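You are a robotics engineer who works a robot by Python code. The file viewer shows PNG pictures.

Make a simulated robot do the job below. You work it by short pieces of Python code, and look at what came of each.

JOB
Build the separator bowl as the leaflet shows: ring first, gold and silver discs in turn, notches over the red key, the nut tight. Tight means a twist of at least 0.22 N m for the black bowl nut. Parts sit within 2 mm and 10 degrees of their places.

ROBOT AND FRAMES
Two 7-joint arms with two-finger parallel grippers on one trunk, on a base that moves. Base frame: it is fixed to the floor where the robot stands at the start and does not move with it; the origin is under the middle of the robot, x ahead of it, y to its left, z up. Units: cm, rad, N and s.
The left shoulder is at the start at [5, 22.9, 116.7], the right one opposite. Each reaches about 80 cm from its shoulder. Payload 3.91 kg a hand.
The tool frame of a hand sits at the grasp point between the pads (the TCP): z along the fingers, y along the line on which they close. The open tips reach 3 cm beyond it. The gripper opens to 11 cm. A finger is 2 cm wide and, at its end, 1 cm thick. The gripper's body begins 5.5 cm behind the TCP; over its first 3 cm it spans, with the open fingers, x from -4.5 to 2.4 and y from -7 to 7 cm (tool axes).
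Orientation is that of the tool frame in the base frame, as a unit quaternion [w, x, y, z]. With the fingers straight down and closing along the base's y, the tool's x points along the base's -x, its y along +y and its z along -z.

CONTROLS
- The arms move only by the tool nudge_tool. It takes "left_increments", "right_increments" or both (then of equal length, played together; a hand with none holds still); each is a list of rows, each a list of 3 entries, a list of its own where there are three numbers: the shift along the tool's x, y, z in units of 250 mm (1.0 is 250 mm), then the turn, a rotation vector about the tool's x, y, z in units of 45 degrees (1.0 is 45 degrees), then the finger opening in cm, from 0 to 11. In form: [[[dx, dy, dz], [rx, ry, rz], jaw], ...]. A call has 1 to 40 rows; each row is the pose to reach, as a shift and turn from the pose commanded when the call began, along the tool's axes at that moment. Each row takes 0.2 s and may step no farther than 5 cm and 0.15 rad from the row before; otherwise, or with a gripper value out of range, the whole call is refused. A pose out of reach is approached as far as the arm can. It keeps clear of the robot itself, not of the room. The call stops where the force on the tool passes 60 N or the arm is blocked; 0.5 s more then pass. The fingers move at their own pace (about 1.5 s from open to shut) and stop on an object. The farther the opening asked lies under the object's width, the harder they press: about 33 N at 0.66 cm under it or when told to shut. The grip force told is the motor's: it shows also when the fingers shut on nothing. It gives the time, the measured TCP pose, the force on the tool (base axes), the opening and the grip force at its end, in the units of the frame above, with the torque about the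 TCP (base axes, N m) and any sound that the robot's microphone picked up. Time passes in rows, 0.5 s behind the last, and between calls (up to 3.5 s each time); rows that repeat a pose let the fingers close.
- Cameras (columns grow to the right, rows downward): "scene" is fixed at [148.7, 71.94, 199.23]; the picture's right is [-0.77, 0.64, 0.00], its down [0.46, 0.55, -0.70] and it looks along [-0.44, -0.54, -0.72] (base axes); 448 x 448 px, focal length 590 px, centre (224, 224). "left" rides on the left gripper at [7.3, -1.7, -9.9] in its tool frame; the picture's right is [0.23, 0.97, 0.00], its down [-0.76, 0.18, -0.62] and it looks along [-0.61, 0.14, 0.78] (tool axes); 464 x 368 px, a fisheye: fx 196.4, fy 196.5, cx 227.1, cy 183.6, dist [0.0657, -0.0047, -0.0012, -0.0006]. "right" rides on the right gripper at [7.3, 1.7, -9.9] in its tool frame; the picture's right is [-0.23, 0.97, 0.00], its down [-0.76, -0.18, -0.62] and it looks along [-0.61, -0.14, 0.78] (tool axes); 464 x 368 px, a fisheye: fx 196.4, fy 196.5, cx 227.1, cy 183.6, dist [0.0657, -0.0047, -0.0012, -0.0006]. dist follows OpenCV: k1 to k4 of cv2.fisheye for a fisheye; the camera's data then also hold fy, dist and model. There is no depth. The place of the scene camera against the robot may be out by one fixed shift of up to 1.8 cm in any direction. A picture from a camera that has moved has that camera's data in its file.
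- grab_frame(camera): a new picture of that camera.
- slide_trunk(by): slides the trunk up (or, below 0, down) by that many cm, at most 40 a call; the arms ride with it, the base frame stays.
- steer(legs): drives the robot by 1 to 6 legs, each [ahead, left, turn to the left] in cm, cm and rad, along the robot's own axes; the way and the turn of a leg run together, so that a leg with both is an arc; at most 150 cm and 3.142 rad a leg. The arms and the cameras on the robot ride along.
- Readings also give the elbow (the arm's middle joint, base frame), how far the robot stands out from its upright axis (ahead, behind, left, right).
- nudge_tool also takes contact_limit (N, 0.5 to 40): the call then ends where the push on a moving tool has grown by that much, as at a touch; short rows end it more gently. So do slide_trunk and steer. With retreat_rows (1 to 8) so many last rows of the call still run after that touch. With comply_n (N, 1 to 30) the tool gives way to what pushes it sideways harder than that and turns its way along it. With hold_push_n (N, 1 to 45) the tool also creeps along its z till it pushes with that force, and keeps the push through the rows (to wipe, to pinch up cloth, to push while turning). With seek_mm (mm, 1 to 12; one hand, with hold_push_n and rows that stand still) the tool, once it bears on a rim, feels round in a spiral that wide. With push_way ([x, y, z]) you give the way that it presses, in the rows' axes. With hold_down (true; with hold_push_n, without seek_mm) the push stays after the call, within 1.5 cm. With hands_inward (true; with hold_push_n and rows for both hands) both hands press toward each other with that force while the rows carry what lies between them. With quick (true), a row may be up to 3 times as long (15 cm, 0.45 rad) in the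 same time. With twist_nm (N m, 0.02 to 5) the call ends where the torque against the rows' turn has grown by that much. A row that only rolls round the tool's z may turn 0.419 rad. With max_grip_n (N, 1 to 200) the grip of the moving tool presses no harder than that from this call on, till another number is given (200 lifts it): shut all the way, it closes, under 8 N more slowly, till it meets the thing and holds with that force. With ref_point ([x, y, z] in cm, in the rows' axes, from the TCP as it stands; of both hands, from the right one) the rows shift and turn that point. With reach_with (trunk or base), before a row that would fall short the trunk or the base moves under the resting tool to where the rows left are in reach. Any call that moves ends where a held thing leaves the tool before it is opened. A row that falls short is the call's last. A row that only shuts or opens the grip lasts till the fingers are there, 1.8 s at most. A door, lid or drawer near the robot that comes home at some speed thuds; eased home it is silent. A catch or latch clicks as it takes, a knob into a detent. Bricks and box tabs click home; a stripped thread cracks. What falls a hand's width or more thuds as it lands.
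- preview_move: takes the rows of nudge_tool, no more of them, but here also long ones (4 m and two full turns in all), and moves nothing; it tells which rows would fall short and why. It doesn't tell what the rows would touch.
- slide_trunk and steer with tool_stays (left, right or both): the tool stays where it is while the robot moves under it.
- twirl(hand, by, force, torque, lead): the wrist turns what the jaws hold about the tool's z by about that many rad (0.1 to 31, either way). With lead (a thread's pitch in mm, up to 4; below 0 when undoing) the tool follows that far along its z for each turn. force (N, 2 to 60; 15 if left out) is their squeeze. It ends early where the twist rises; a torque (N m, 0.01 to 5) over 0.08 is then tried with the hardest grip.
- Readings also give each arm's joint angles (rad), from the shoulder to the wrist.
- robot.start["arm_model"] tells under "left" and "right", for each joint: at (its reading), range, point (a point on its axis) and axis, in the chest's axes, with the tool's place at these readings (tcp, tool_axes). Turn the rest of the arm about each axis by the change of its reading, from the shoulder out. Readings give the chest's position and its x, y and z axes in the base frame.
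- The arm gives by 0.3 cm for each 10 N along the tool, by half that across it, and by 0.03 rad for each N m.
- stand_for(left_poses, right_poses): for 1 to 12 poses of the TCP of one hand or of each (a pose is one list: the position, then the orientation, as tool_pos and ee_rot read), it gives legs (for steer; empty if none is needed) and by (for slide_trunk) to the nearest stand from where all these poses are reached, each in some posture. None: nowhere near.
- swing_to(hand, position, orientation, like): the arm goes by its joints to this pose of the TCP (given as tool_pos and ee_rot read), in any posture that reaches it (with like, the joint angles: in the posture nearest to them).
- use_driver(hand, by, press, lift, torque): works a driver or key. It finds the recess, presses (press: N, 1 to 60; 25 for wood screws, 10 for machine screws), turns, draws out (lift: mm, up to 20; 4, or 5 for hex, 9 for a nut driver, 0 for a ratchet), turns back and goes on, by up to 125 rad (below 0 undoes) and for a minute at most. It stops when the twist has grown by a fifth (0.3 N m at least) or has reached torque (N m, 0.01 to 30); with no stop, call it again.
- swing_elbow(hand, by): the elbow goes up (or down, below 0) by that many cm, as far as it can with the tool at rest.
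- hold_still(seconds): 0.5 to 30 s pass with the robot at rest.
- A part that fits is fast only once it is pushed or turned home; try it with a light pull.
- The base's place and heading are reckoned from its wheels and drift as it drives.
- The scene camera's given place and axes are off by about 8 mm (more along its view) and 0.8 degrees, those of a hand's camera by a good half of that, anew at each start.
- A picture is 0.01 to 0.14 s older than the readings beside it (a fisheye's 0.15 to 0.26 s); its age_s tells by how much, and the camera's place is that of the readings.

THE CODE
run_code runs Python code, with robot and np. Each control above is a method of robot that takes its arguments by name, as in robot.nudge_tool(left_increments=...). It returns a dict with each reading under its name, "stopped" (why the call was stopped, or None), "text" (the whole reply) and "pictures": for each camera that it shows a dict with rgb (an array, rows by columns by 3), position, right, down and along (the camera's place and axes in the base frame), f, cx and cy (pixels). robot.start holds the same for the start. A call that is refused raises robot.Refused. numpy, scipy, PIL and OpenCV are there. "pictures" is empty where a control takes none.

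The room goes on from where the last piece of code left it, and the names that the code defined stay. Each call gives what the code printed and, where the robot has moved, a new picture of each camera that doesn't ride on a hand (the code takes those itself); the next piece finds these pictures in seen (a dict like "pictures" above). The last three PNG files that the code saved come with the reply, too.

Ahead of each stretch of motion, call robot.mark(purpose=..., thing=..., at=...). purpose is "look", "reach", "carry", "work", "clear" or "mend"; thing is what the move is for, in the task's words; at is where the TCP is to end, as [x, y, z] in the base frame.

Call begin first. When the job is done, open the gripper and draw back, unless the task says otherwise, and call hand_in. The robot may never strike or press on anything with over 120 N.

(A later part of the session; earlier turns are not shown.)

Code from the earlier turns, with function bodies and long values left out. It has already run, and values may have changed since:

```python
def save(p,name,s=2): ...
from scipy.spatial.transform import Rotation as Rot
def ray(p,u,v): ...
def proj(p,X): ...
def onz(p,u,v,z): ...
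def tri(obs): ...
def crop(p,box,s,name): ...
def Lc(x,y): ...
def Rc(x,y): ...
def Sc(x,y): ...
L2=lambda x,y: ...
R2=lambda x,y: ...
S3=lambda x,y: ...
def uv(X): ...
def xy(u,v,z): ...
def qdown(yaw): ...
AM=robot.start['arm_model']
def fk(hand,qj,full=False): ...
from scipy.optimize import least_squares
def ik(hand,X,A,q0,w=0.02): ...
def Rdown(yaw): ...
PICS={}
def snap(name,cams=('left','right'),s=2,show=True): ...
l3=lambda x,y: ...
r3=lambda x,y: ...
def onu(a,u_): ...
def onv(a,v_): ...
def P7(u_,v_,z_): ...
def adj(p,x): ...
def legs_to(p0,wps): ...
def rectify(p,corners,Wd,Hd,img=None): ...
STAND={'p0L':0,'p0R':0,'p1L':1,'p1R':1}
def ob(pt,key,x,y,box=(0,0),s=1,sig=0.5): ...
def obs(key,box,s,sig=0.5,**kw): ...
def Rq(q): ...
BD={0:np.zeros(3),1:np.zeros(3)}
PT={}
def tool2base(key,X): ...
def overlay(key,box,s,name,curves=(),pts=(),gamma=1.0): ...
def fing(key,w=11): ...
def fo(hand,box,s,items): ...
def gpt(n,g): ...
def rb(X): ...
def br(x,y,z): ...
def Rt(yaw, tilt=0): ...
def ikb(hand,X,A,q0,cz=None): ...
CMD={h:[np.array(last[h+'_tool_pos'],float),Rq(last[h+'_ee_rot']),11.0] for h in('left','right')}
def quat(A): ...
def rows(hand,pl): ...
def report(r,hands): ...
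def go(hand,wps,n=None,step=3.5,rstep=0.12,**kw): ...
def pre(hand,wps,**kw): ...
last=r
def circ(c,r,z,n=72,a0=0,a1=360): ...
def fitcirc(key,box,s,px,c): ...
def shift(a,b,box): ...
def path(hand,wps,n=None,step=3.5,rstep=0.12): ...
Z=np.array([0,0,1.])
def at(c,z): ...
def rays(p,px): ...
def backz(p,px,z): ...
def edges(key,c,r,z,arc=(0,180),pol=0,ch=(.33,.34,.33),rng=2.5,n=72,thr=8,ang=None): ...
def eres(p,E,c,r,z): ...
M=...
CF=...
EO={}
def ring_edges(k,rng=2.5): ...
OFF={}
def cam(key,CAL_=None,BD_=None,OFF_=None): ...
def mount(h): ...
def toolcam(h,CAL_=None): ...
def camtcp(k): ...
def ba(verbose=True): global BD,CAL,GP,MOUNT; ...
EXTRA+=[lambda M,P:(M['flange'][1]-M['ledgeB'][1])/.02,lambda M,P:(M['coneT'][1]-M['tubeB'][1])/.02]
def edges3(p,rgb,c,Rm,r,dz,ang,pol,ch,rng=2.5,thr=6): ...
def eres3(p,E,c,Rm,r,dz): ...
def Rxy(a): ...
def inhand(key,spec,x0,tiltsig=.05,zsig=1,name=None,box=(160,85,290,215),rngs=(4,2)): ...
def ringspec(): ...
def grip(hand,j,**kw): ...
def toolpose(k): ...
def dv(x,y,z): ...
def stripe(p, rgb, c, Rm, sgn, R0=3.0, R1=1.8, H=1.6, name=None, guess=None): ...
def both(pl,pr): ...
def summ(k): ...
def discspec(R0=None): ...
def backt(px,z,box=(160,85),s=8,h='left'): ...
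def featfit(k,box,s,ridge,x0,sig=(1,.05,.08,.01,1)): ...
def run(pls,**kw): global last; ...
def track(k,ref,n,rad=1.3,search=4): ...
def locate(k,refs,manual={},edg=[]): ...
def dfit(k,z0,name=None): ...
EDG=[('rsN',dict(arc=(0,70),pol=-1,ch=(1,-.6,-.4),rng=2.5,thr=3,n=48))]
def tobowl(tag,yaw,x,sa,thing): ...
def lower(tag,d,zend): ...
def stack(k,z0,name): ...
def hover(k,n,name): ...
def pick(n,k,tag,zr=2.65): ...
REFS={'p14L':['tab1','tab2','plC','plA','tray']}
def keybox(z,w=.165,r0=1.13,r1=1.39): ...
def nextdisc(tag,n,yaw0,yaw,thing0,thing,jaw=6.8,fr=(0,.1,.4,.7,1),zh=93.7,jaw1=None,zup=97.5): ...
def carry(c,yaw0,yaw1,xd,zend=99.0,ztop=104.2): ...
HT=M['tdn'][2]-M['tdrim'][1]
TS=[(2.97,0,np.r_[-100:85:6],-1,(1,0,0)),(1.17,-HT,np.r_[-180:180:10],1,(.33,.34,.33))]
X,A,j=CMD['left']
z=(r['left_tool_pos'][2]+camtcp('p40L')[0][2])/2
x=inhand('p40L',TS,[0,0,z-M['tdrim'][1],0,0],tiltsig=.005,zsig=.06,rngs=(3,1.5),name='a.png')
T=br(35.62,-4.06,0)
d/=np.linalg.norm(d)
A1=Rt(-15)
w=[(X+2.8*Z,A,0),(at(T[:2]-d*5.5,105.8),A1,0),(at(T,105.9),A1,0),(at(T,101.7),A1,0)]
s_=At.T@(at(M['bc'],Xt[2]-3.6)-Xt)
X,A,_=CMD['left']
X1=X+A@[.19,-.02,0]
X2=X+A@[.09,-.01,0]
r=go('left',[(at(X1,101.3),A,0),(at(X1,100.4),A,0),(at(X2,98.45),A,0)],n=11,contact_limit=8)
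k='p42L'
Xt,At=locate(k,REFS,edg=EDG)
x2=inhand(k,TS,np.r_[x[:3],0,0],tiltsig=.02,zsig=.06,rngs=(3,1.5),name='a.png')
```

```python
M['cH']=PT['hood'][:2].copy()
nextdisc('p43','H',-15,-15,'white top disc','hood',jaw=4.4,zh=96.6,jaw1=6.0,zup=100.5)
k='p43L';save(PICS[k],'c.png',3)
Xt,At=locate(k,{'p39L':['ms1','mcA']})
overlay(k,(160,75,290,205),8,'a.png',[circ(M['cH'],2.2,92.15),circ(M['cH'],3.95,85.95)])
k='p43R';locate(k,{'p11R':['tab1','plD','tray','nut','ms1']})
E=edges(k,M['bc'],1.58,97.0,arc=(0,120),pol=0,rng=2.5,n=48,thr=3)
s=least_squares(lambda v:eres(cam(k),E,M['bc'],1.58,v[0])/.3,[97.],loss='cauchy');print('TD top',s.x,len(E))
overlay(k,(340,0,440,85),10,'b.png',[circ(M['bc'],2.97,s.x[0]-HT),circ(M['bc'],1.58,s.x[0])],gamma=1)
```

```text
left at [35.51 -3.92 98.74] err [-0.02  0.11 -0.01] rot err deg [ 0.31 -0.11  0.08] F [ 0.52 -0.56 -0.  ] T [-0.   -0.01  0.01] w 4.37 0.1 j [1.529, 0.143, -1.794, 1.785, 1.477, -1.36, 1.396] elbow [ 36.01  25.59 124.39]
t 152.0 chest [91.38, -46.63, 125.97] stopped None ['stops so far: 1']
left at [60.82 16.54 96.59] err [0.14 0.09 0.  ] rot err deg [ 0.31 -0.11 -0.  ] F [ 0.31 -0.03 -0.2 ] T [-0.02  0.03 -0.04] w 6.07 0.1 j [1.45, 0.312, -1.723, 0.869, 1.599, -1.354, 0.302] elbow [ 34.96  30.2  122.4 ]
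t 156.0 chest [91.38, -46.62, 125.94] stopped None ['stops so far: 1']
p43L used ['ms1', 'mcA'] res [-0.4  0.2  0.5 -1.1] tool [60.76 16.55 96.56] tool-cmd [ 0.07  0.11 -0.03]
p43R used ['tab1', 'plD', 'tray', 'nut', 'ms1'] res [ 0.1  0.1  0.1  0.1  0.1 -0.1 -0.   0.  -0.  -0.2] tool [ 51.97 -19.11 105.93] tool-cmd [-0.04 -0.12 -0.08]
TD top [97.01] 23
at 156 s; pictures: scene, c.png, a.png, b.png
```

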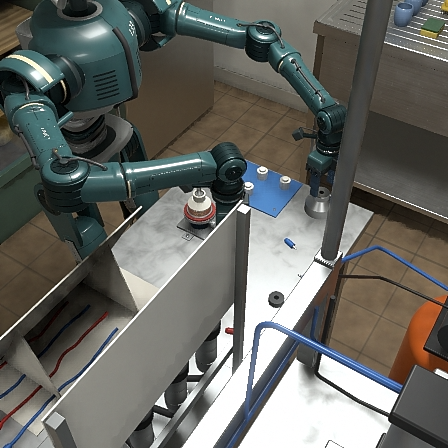

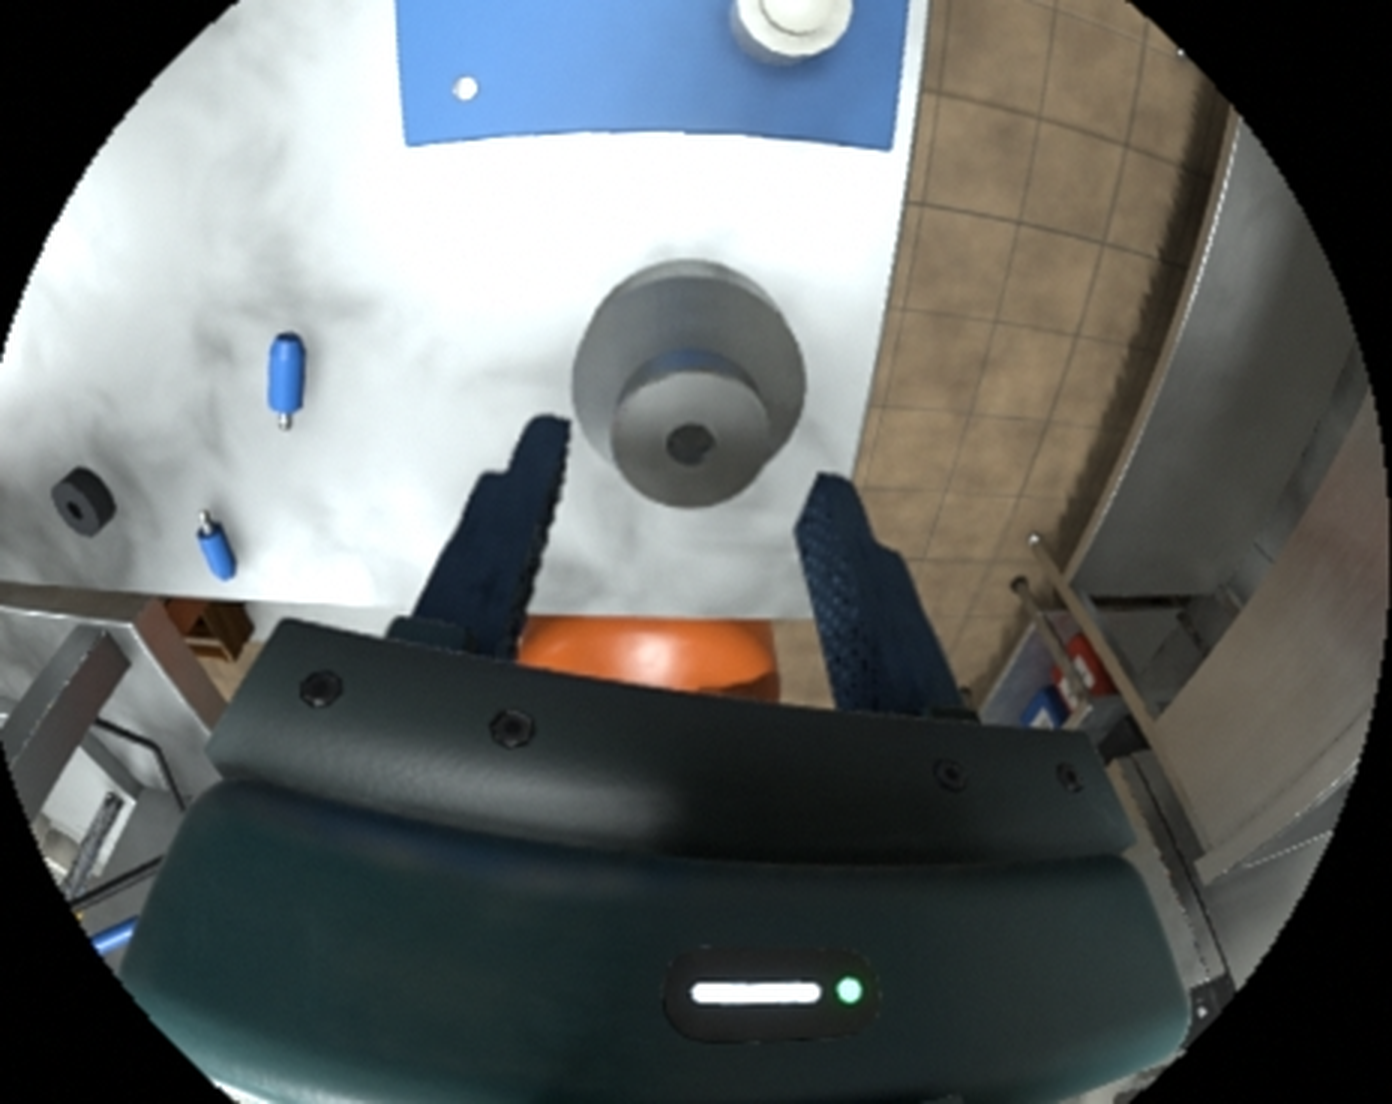

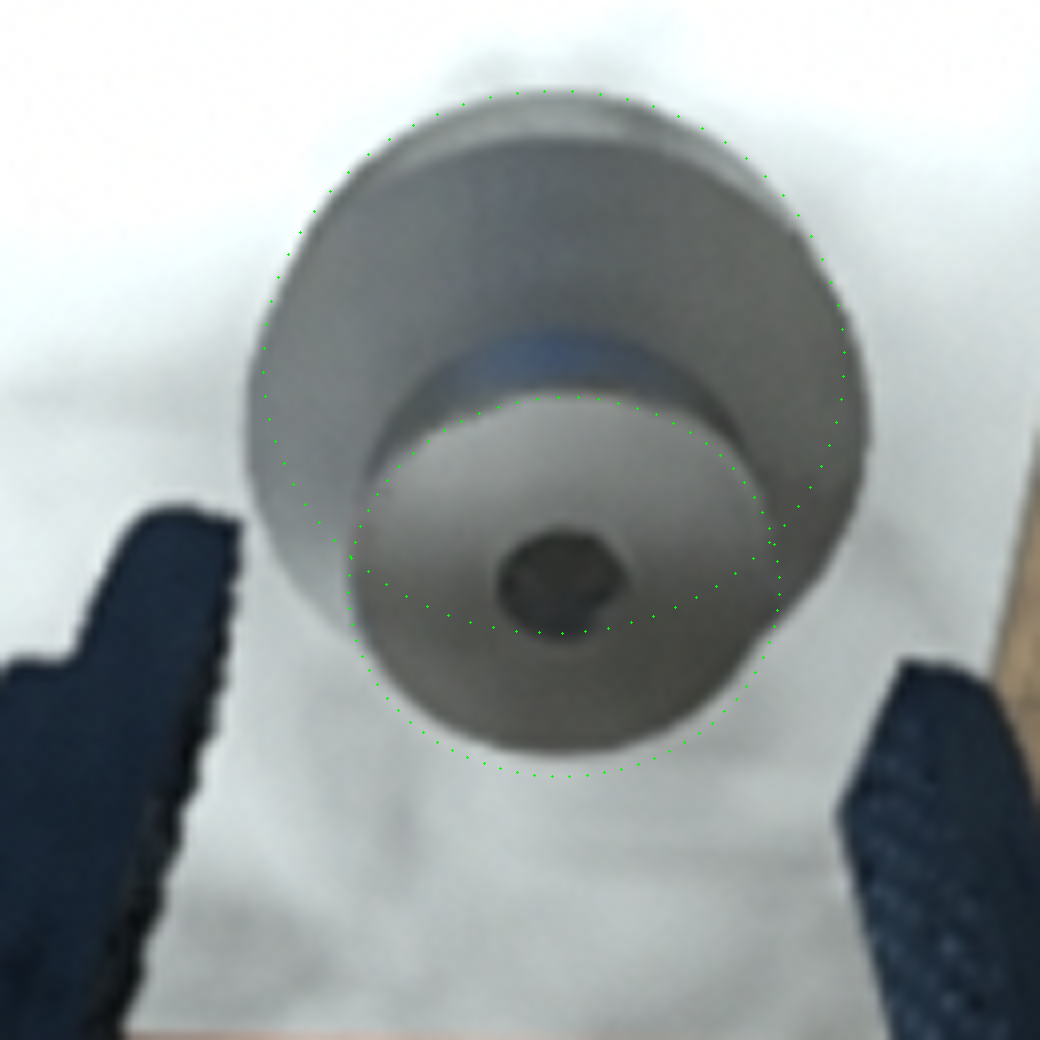

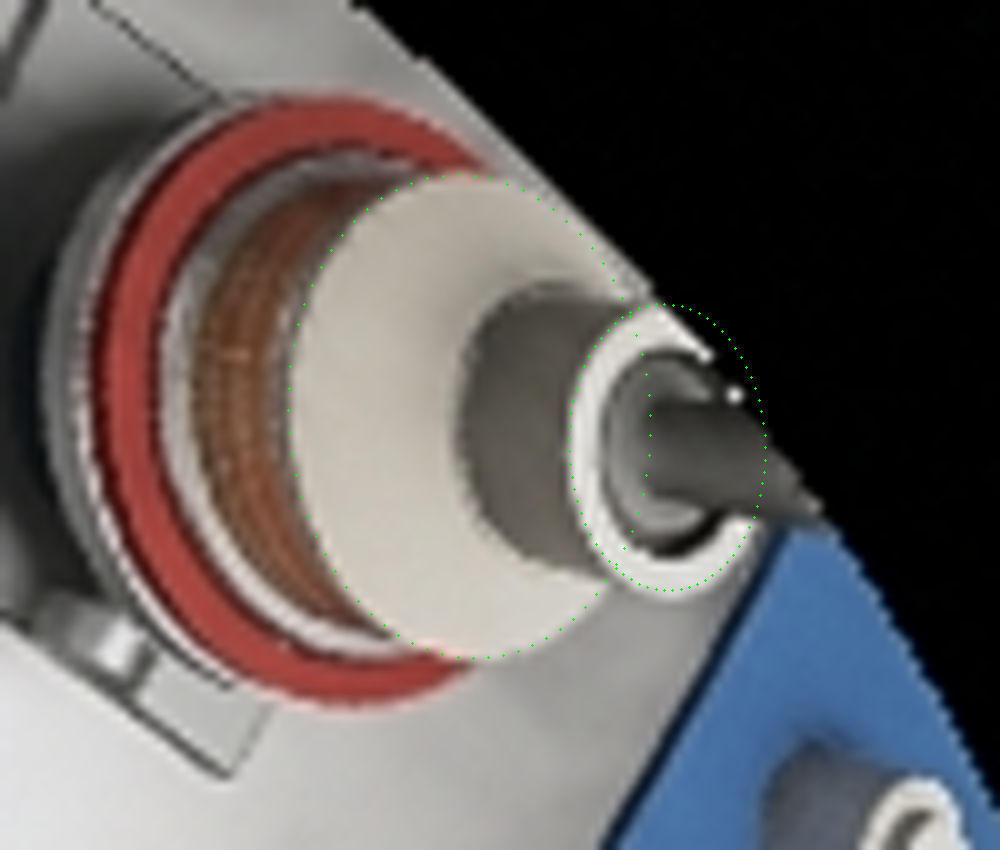

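```python
k='p43L'
obs(k,(160,75),8,hood=(562,585));obs(k,(0,0),3,ms1=(466,88),mcA=(406,146),mcB=(891,151),nut=(74,510))
M['hn']=np.array([2.13,92.05]);M['hs']=np.array([3.9,87.9])
CF['hn']=lambda M:(M['cH'],*M['hn']);CF['hs']=lambda M:(M['cH'],*M['hs']);CF['hb']=lambda M:(M['cH'],M['hs'][0],M['zt'][0])
EO[k,'hn']=edges(k,*CF['hn'](M),pol=0,rng=2.5,n=36,thr=4);EO[k,'hb']=edges(k,*CF['hb'](M),arc=(0,45),pol=1,rng=2,n=72)
EO[k,'hs']=np.vstack([edges(k,*CF['hs'](M),arc=(70,130),pol=1,rng=2.5,n=48),edges(k,*CF['hs'](M),arc=(0,30),pol=1,rng=2.5,n=48)])
for kk in('p5R','p11L','p6R','p39L'): EO[kk,'hb']=edges(kk,*CF['hb'](M),arc=(0,50 if kk!='p39L' else 20),pol=1,rng=2.5,n=36)
EXTRA.append(lambda M,P:(M['cH']-P['hood'][:2])/.02);EXTRA.append(lambda M,P:(M['hn'][1]-P['hood'][2])/.03)
ba(False);summ(k);print(rb(at(M['cH'],0)),M['hn'],M['hs'],M['zt'],'nut',rb(PT['nut']))
print('neck bottom',fitcirc(k,(160,75),8,[(562,327),(480,343),(400,410),(368,470),(650,345),(720,410),(745,455)],M['cH']))
Xt,At=toolpose(k);X,A,j=CMD['left'];d=M['cH']-(Xt+At@[0,0,2.4])[:2];print(d)
X1=at(X[:2]+d*.5,93.9)
r=go('left',[(X1+1.5*Z,A,j),(X1,A,j)],n=6,contact_limit=5); assert not r['stopped']
r=grip('left',0,max_grip_n=25)
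snap('p44',('left',),show=False)
z=(r['left_tool_pos'][2]+camtcp('p44L')[0][2])/2; ZH=z
g=(.33,.34,.33)
HS=[(M['hn'][0],0,np.r_[-70:50:6,125:215:6],0,g),(M['hs'][0],M['hn'][1]-M['hs'][1],np.r_[-45:20:5],1,g),(M['hs'][0],M['hn'][1]-M['zt'][0],np.r_[-50:25:5],1,g)]
x=inhand('p44L',HS,[0,0,z-M['hn'][1],0,0],tiltsig=.005,zsig=.06,rngs=(2.5,1.5),name='a.png',box=(160,75,290,205))
```

```text
[-0.266 -0.216 -0.054  0.002  0.003  0.002] [ 0.015  0.041 -0.252 -0.006  0.012 -0.002] OFF [ 0.019 -0.086 -0.004 -0.    -0.     0.   ] bowl [35.665 -4.02  -0.005] [ 2.954 87.922] [ 1.771 89.486] [ 2.827 91.779] [ 1.704 93.225]
[60.65 16.57 -0.01] [ 2.16 92.15] [ 3.83 88.6 ] [85.9] nut [ 64.1  -16.95  87.28]
neck bottom (array([ 2.15, 90.36]), np.float64(0.02339715269191623))
[ 0.   -0.14]
left at [60.74 16.58 93.99] err [0.12 0.11 0.1 ] rot err deg [ 0.31 -0.11 -0.  ] F [ 0.29  0.64 -0.3 ] T [ 0.01  0.02 -0.02] w 6.07 0.0 j [1.401, 0.297, -1.721, 0.834, 1.578, -1.314, 0.288] elbow [ 34.58  29.84 120.81]
t 157.7 chest [91.38, -46.62, 125.94] stopped None ['stops so far: 1']
left at [60.74 16.6  93.99] err [0.12 0.13 0.1 ] rot err deg [ 0.31 -0.11 -0.  ] F [ 0.5  -0.11 -0.5 ] T [ 0.05 -0.02 -0.  ] w 4.48 23.3 j [1.401, 0.297, -1.721, 0.836, 1.578, -1.314, 0.288] elbow [ 34.58  29.84 120.81]
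t 158.8 chest [91.38, -46.63, 125.93] stopped None ['stops so far: 1']
p44L in hand [0.02 0.04 1.71] tilt deg [ 1.4  -0.16] med res px 0.18 [27, 13, 15]
at 159 s; pictures: scene, a.png
```

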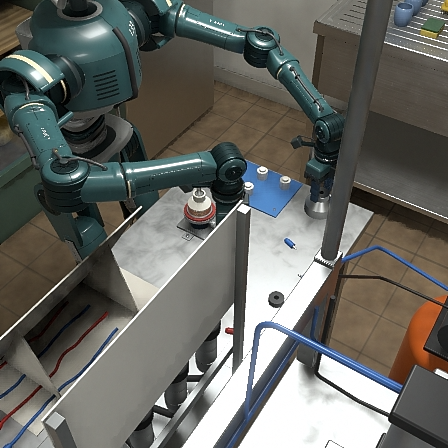

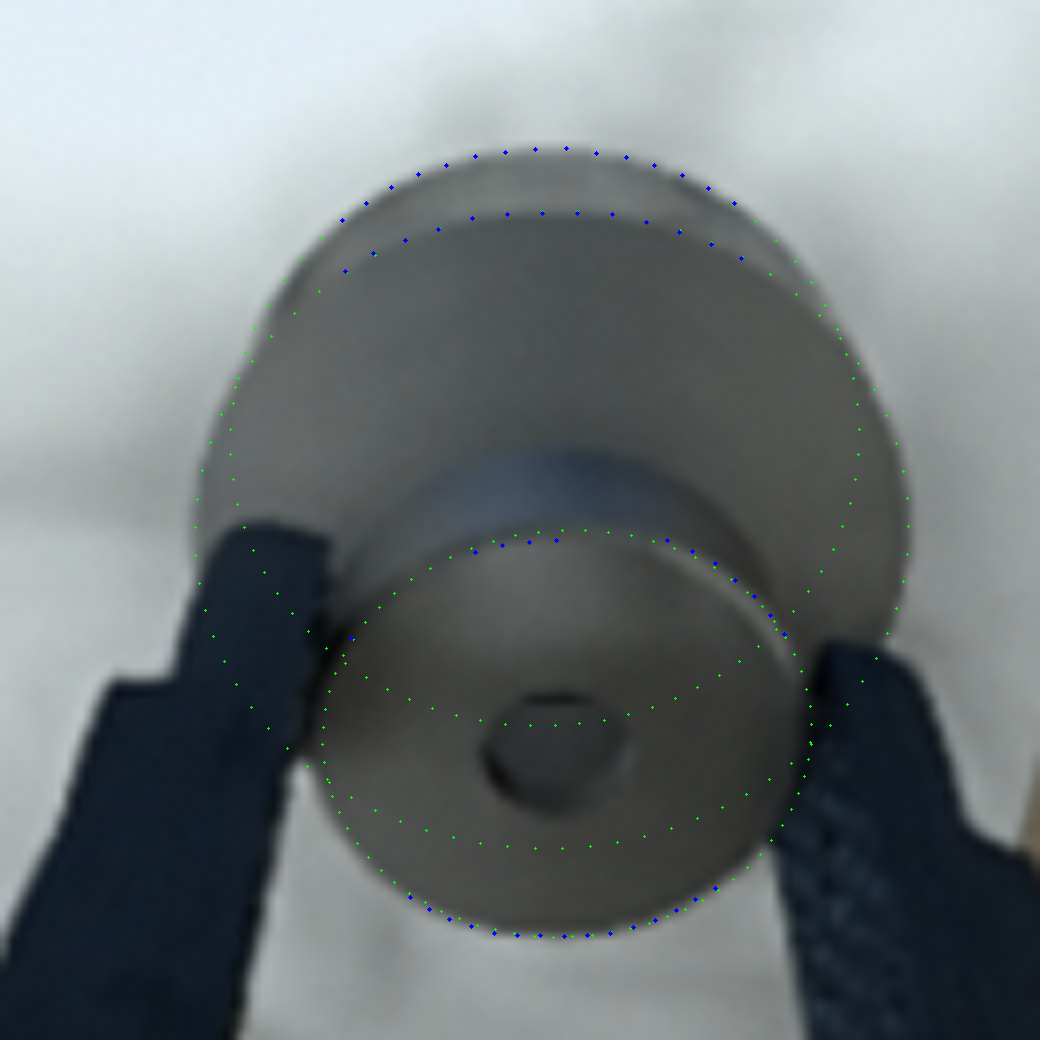

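```python
hole=backt([(555,753)],1.78,box=(160,75))[0];print('hole',hole)
X,A,_=CMD['left']; T=br(35.62,-4.10,0)-A@[hole[0],hole[1],0]; d=(T-X)[:2]; d/=np.linalg.norm(d)
robot.mark(purpose='carry',thing='hood',at=at(T,99.45).tolist())
w=[(X+4.8*Z,A,0),(at(T[:2]-d*6.5,108.8),A,0),(at(T,108.9),A,0),(at(T,102.3),A,0)]
pre('left',w,step=2.5); go('left',w,step=2.5)
snap('p45',show=False);k='p45L'
Xt,At=locate(k,{'p41L':['tab1','tab2','plC','plA','tray','mcC','ms2']},edg=[('rsN',dict(arc=(0,45),pol=-1,ch=(1,-.6,-.4),rng=2.5,thr=3,n=48))])
x2=inhand(k,HS,np.r_[x[:3],0,0],tiltsig=.005,zsig=.06,rngs=(2.5,1.5))
s_=At.T@(PT['sp']-Xt);print('spindle in tool',s_)
overlay(k,(160,75,290,205),8,'a.png',[circ(M['bc'],.45,99.5,24)],gamma=.6)
overlay('p45R',(340,0,440,85),10,'b.png',gamma=.8)
```

```text
hole [-0.06 -0.06  1.78]
preview every row is in reach
left at [ 35.67  -3.83 102.21] err [ 0.07  0.18 -0.09] rot err deg [ 0.31 -0.11  0.08] F [-0.46  0.21 -2.  ] T [ 0.03  0.01 -0.01] w 4.48 23.1 j [1.611, 0.154, -1.761, 1.81, 1.562, -1.388, 1.393] elbow [ 35.81  25.7  126.42]
t 163.9 chest [91.34, -46.6, 126.04] stopped None ['stops so far: 1']
p45L used ['tab1', 'tab2', 'plC', 'plA', 'tray', 'mcC', 'ms2'] res [ 0.4 -0.1 -0.3  0.3 -0.1  0.   0.6  0.1  0.1  0.5 -0.3  0.1  0.2 -0.2] tool [ 35.65  -3.83 102.3 ] tool-cmd [0.05 0.19 0.  ]
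p45L in hand [-0.06 -0.03  1.72] tilt deg [0.2  1.28] med res px 0.12 [32, 3, 0]
spindle in tool [-0.07 -0.18  2.76]
at 164 s; pictures: scene, a.png, b.png
```

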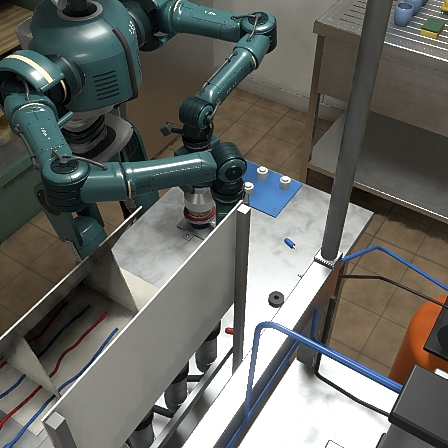

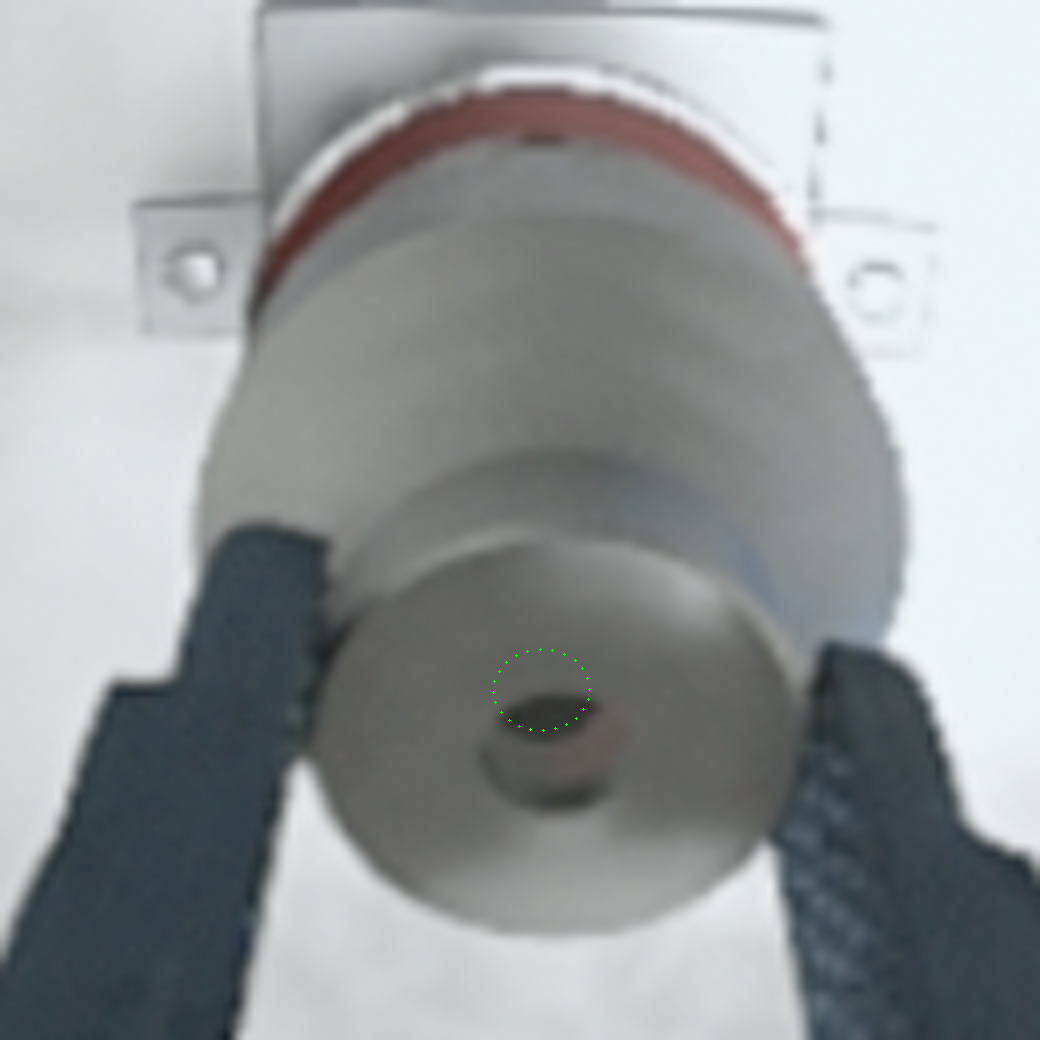

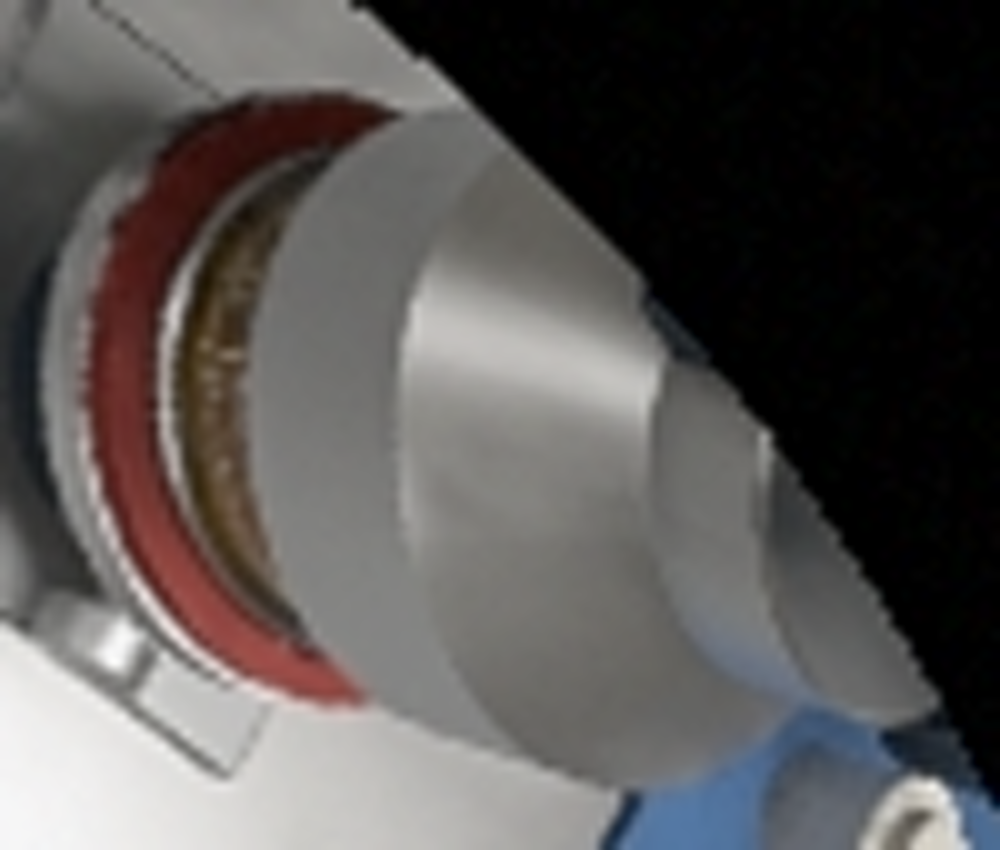

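```python
X,A,_=CMD['left']; X1=X+A@[.01,-.09,0]
r=go('left',[(at(X1,102.15),A,0),(at(X1,99.25),A,0)],n=12,contact_limit=8)
snap('p46',show=False);k='p46L'
Xt,At=locate(k,{'p42L':['tab1','tab2','plC','plA','tray','mcC']},edg=[('rsN',dict(arc=(0,45),pol=-1,ch=(1,-.6,-.4),rng=2.5,thr=3,n=48))])
print('spindle in tool',At.T@(PT['sp']-Xt),'lift',Xt[2]-ZH)
overlay(k,(160,75,290,205),8,'a.png',[circ(M['bc'],.45,99.5,24)],gamma=.6)
overlay('p46R',(340,0,440,85),10,'b.png',[circ(M['bc'],3.83,91.42)],gamma=.8)
```

```text
left at [35.7  -4.14 99.66] err [ 0.13 -0.04  0.41] rot err deg [ 0.25 -0.26 -0.  ] F [-0.68  1.41  4.4 ] T [ 0.04  0.   -0.  ] w 4.48 23.1 j [1.562, 0.141, -1.799, 1.787, 1.508, -1.354, 1.393] elbow [ 36.04  25.15 125.43]
t 166.5 chest [91.35, -46.65, 126.04] stopped None ['stops so far: 1']
p46L used ['tab1', 'tab2', 'plC', 'plA', 'tray'] res [ 0.5  0.1  0.  -0.3 -0.1  0.   0.  -0.2 -0.1  0.1] tool [35.72 -3.99 99.59] tool-cmd [0.16 0.11 0.35]
spindle in tool [ 0.03 -0.03  0.06] lift 5.624223877850724
at 167 s; pictures: scene, a.png, b.png
```

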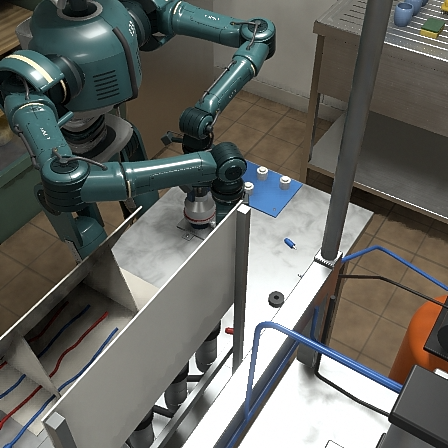

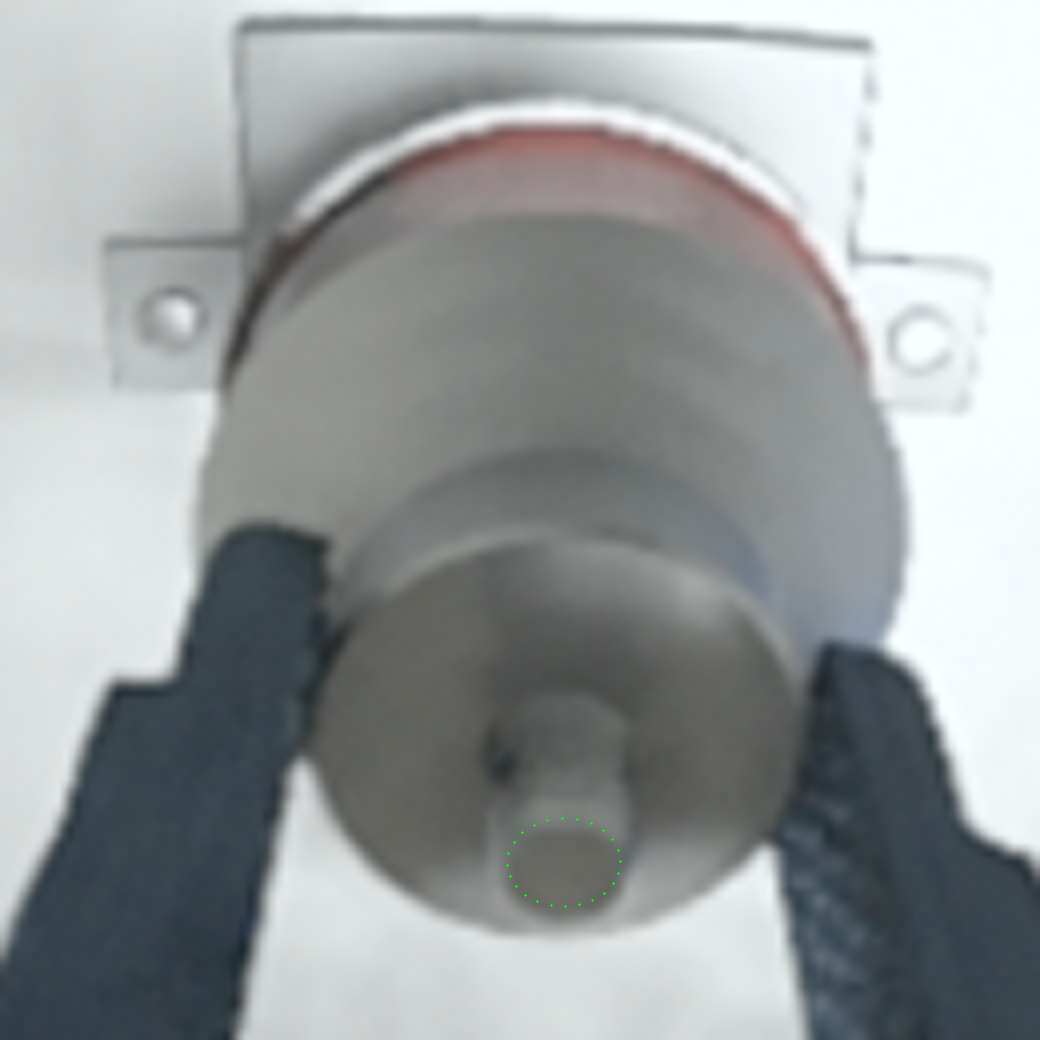

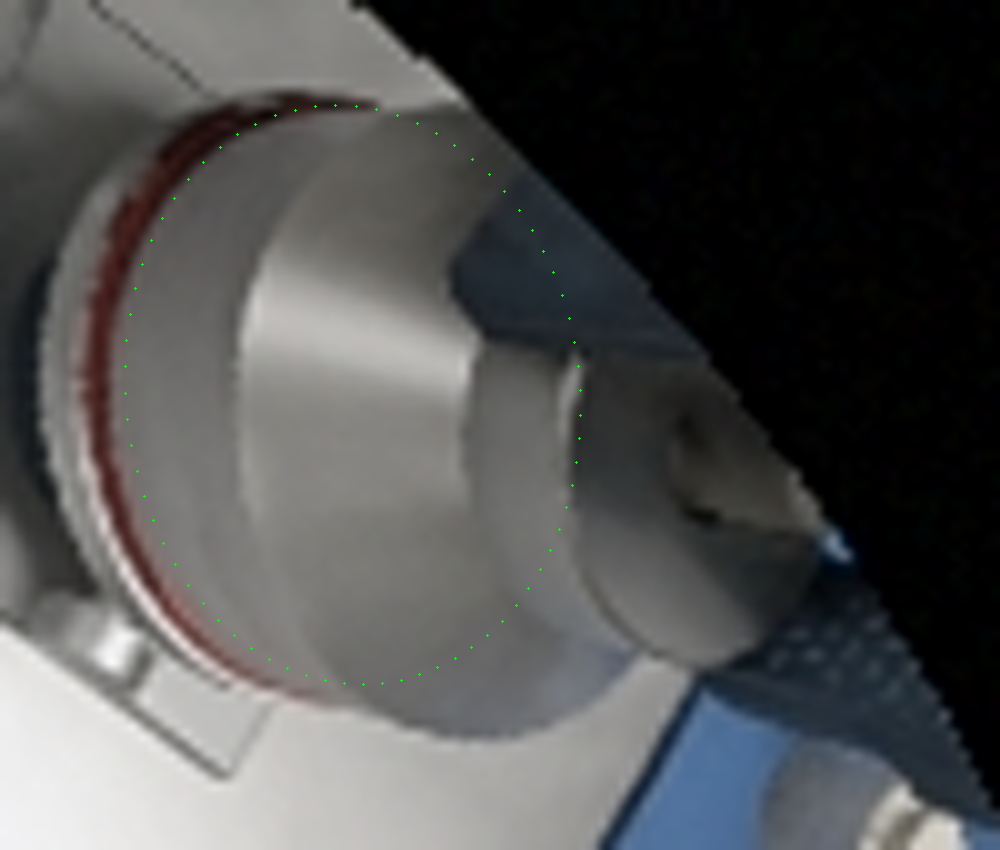

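```python
X,A,_=CMD['left']
robot.mark(purpose='clear',thing='hood',at=br(42,8,105).tolist())
run({'left':[(X+.2*Z,A,5.6)]*1+[(X+.2*Z,A,5.6)]})
assert last['left_width']>5.3
go('left',[(at(X,103.6),A,5.6),(br(37,-1.5,104.6),A,5.6),(br(42,8,105),A,6.0)],step=2.8)
snap('p47',show=False)
robot.mark(purpose='reach',thing='nut',at=at(PT['nut'],89.2).tolist())
pose0=np.array(last['robot x, y, heading'])
r=robot.steer(legs=[[0,0,0.21]]);last=r
for h in('left','right'): CMD[h][0]=np.array(r[h+'_tool_pos'],float);CMD[h][1]=Rq(r[h+'_ee_rot'])
report(r,['left','right']);print(pose0,r['robot x, y, heading'])
snap('p48',s=3)
q0=np.array(last['right_joint angles']); c_=np.array(last['chest position']);ax=np.array(last['chest axes'])
for seed in ([1.7,.3,-2.3,.8,-2.2,1.2,-2.4],[1.75,.25,-2.6,.8,-2.5,1.1,-2.4]):
    qj,e=ikb('right',at(PT['nut'],95),Rt(10),seed);q2,e2=ikb('right',at(PT['nut'],89.2),Rt(10),qj)
    print(qj,e,rb(c_+ax.T@fk('right',qj,True)[2][3]),q2,e2,rb(c_+ax.T@fk('right',q2,True)[2][3]))
    print('    ',[rb(c_+ax.T@fk('right',q0+(qj-q0)*t)[0]).round(1).tolist() for t in np.linspace(0,1,7)])
```

```text
left at [35.6  -4.11 99.47] err [ 0.04 -0.01  0.02] rot err deg [ 0.25 -0.26 -0.  ] F [0.49 0.11 0.5 ] T [-0.01  0.01 -0.01] w 5.58 0.0 j [1.56, 0.141, -1.801, 1.787, 1.506, -1.353, 1.393] elbow [ 36.18  24.97 125.19]
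t 167.2 chest [91.35, -46.63, 126.03] stopped None ['stops so far: 1']
left at [ 42.     8.   105.14] err [-0.01 -0.01  0.14] rot err deg [ 0.15 -0.31 -0.  ] F [-0.66  0.73  0.6 ] T [-0.   -0.   -0.03] w 5.9 0.1 j [1.658, 0.518, -1.731, 1.857, 1.604, -1.436, 1.068] elbow [ 32.75  36.6  128.04]
t 169.7 chest [91.35, -46.61, 126.03] stopped None ['stops so far: 1']
left at [ 39.39  16.79 105.13] err [0. 0. 0.] rot err deg [0. 0. 0.] F [ 0.98  0.22 -0.5 ] T [ 0.01 -0.02  0.01] w 5.9 0.1 j [1.658, 0.518, -1.731, 1.859, 1.604, -1.436, 1.07] elbow [ 24.37  42.51 127.78]
right at [ 54.87  -7.57 106.13] err [0. 0. 0.] rot err deg [0. 0. 0.] F [0.24 0.77 0.7 ] T [-0.02  0.03 -0.01] w 6.02 0.1 j [1.604, 0.658, -1.649, 1.511, -1.539, 1.515, -2.81] elbow [ 38.8  -32.81 126.91]
t 171.0 chest [91.37, -46.6, 126.03] stopped None ['stops so far: 1']
[ 91.43 -46.65   1.99] [91.72, -46.65, 2.21]
[ 1.48  0.6  -1.86  0.98 -1.44  1.25 -2.73] 2.4898552745627604e-05 [ 39.24 -31.16 123.14] [ 1.37  0.53 -1.86  0.85 -1.44  1.16 -2.78] 9.452217010842505e-06 [ 39.3  -29.29 119.9 ]
     [[54.9, -7.6, 106.1], [56.6, -8.5, 104.1], [58.2, -9.7, 102.2], [59.8, -11.2, 100.2], [61.3, -12.9, 98.4], [62.7, -14.8, 96.6], [64.1, -17.0, 95.0]]
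[ 1.51  0.59 -1.91  0.98 -1.4   1.23 -2.73] 3.451951887440928e-05 [ 39.33 -31.01 123.62] [ 1.39  0.53 -1.91  0.85 -1.4   1.14 -2.79] 9.56121971160512e-06 [ 39.42 -29.14 120.29]
     [[54.9, -7.6, 106.1], [56.5, -8.5, 104.1], [58.1, -9.7, 102.0], [59.6, -11.2, 100.1], [61.2, -12.9, 98.2], [62.6, -14.8, 96.5], [64.1, -17.0, 95.0]]
at 171 s; pictures: scene, p48L.png, p48R.png
```

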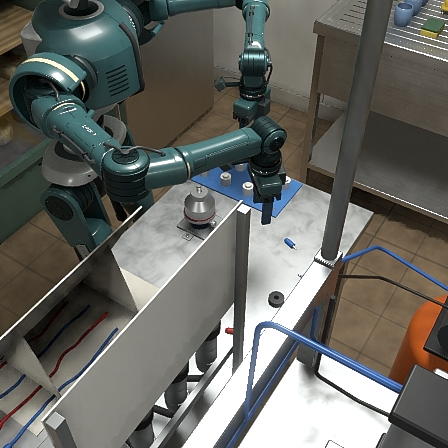

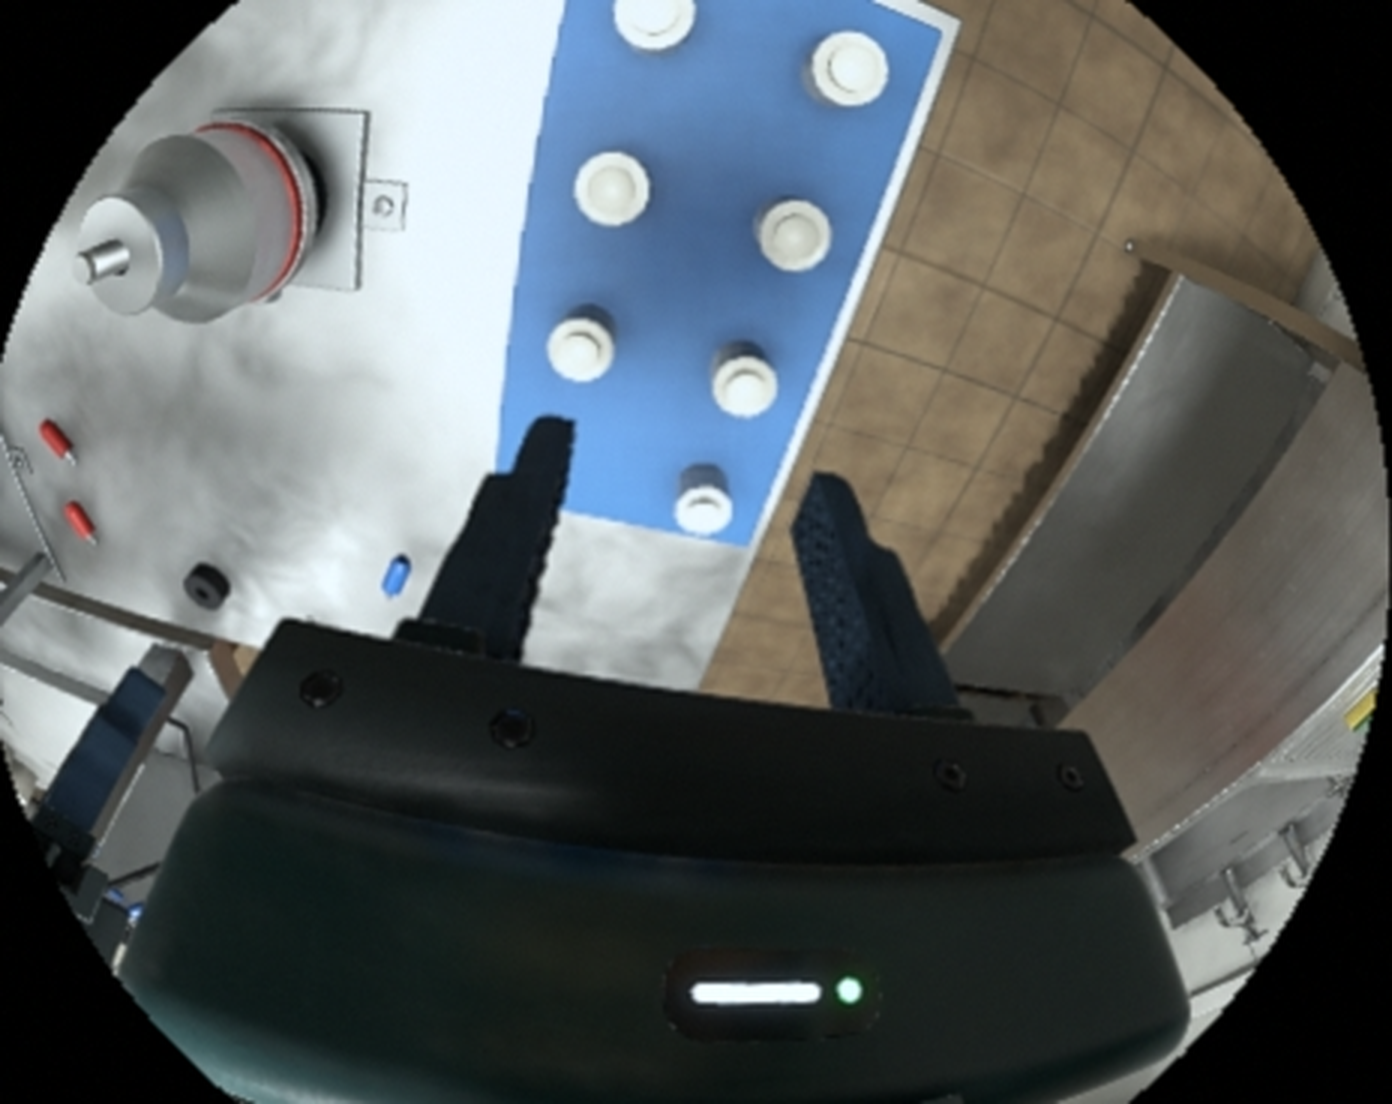

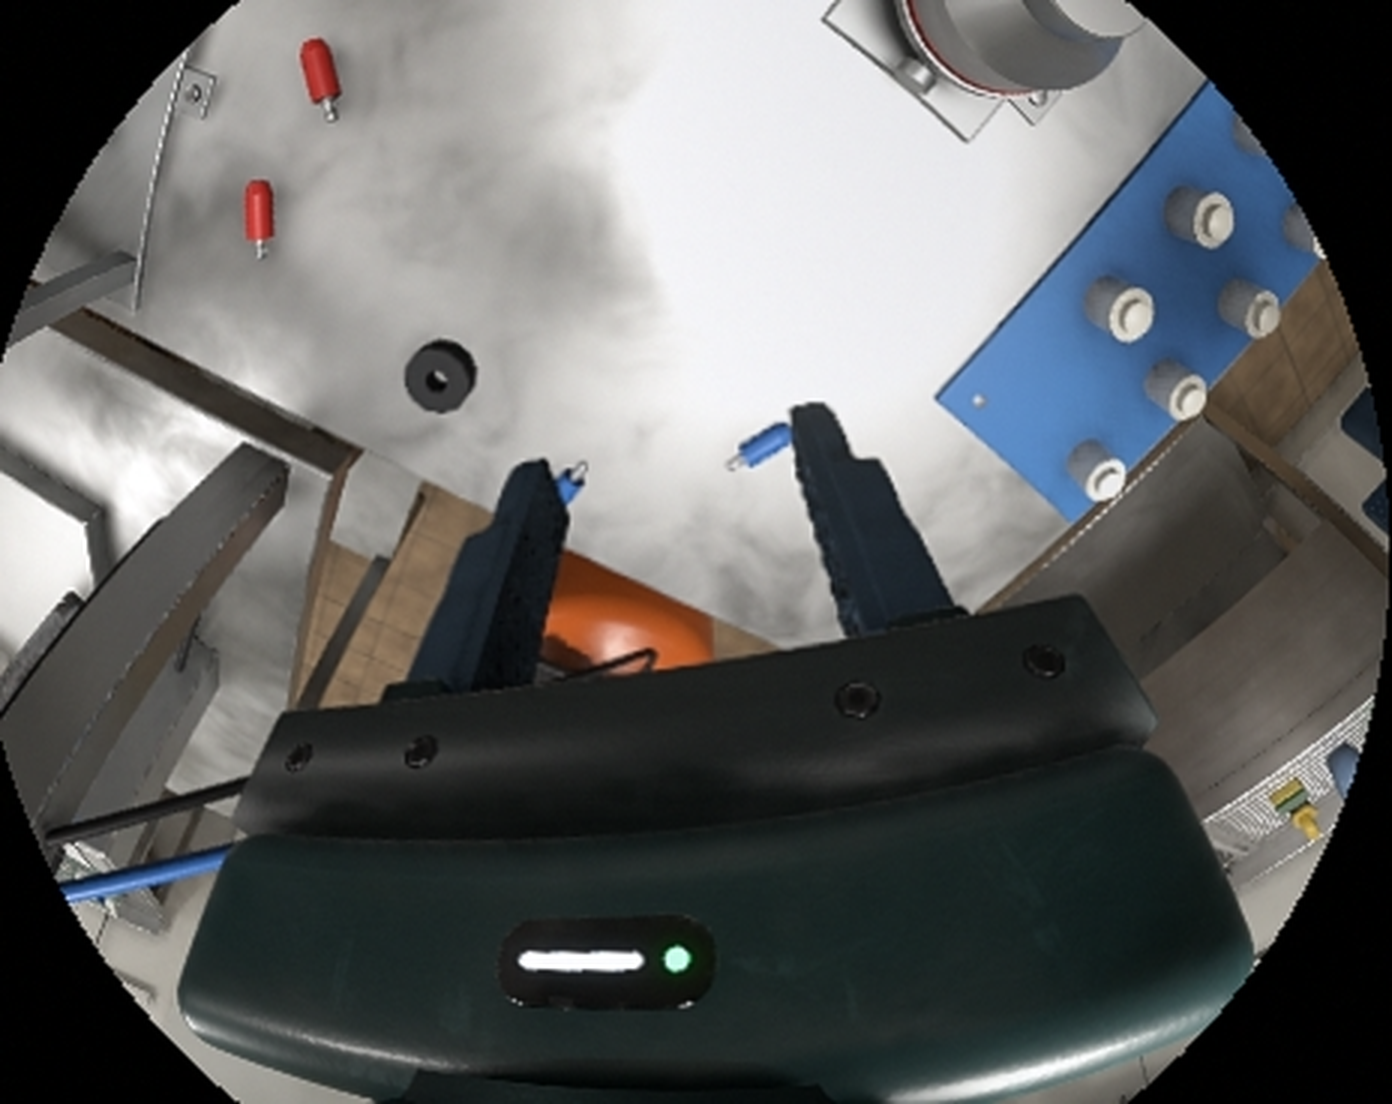

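```python
o48={'p48L':dict(tab2=(384,206),plA=(362,113),plB=(355,288),sp=(84,267),pG2=(611,188),pS3=(580,352),pS2=(795,236),nut=(202,591)),
     'p48R':dict(tray=(194,93),nut=(436,380),ms1=(980,402),mcA=(938,399),plD=(826,19),plB=(970,140))}
for k in o48: STAND[k]=2; OFF[k]=np.r_[(PICS[k]['tcp']-camtcp(k)[0])/2,0,0,0]
def f(v): return np.concatenate([(proj(cam(k,BD_={2:v}),[PT[n] for n in o])-(np.array(list(o.values()))/3-.5)).ravel() for k,o in o48.items()])
s=least_squares(f,np.zeros(3),x_scale=[1,1,.01]);BD[2]=s.x
with np.printoptions(precision=4):print(s.x,s.fun.round(1))
def m2o(X):
    b=BD[2];c0=np.array([70,-10,0.]); return Rot.from_euler('z',-b[2]).as_matrix()@(np.array(X)-[b[0],b[1],0]-c0)+c0
print('nut',rb(m2o(PT['nut'])),'bowl',rb(m2o(PT['sp'])))
print('post foot',[rb(backz(cam('p48R'),[[u/3,v/3]],85)[0]) for u,v in((247,445),(288,463))])
def plane(k,a,b):
    p=cam(k);d=rays(p,np.array([a,b])/3);n=np.cross(*d);n/=np.linalg.norm(n);return n,n@p['position']
PL=[plane('p48R',(70,891),(225,857)),plane('p3R',(555,683),(820,485)),plane('p2L',(402,604),(655,543)),plane('p1L',(1018,260),(1031,640))]
N=np.array([p[0] for p in PL]);D=np.array([p[1] for p in PL])
for z in(100,107,114): X=np.linalg.lstsq(N[:,:2],D-N[:,2]*z,rcond=None)[0];print('pipe',rb(at(X,z)),np.linalg.norm(X-PT['nut'][:2]))
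def ike(hand,X,A,q0,ez):
    c=np.array(last['chest position']);ax=np.array(last['chest axes']);X=ax@(X-c);A=ax@A;rg=np.array(AM[hand]['range'])
    def f(q):
        x,a,p=fk(hand,q,True);return np.r_[x-X,20*Rot.from_matrix(A.T@a).as_rotvec(),.1*(p[3][2]+c[2]-ez)]
    s=least_squares(f,q0,bounds=(rg[:,0],rg[:,1]));return s.x,np.linalg.norm(s.fun)
NUT=m2o(PT['nut'])
qj,e=ike('right',at(NUT,93.5),Rt(5),np.array([1.5,.6,-1.9,1,-1.4,1.2,-2.6]),129.5);q2,e2=ikb('right',at(NUT,89.2),Rt(5),qj)
print(qj,e,rb(c_+ax.T@fk('right',qj,True)[2][3]),q2,e2,rb(c_+ax.T@fk('right',q2,True)[2][3]))
print('    ',[rb(c_+ax.T@fk('right',q0+(qj-q0)*t)[0]).round(1).tolist() for t in np.linspace(0,1,7)])
overlay('p48L',(15,30,145,120),8,'a.png',[circ(M['bc'],3.83,91.45),circ(M['bc'],2.16,97.7)])
```

```text
Traceback (most recent call last):
  File "code72", line 4, in <module>
    for k in o48: STAND[k]=2; OFF[k]=np.r_[(PICS[k]['tcp']-camtcp(k)[0])/2,0,0,0]
                                                           ~~~~~~^^^
  File "code23", line 60, in camtcp
    p=PICS[k];o,A=MOUNT[p['cam']]; cam(k); At=p['A']@A.T; return p['position']-At@o,At
                                   ~~~^^^
  File "code23", line 48, in cam
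    b=BD_[STAND[key]]; Rz=Rot.from_euler('z',b[2]).as_matrix(); c0=np.array([70,-10,0.])
      ~~~^^^^^^^^^^^^
KeyError: 2
at 171 s; pictures: none, as the robot has not moved
```

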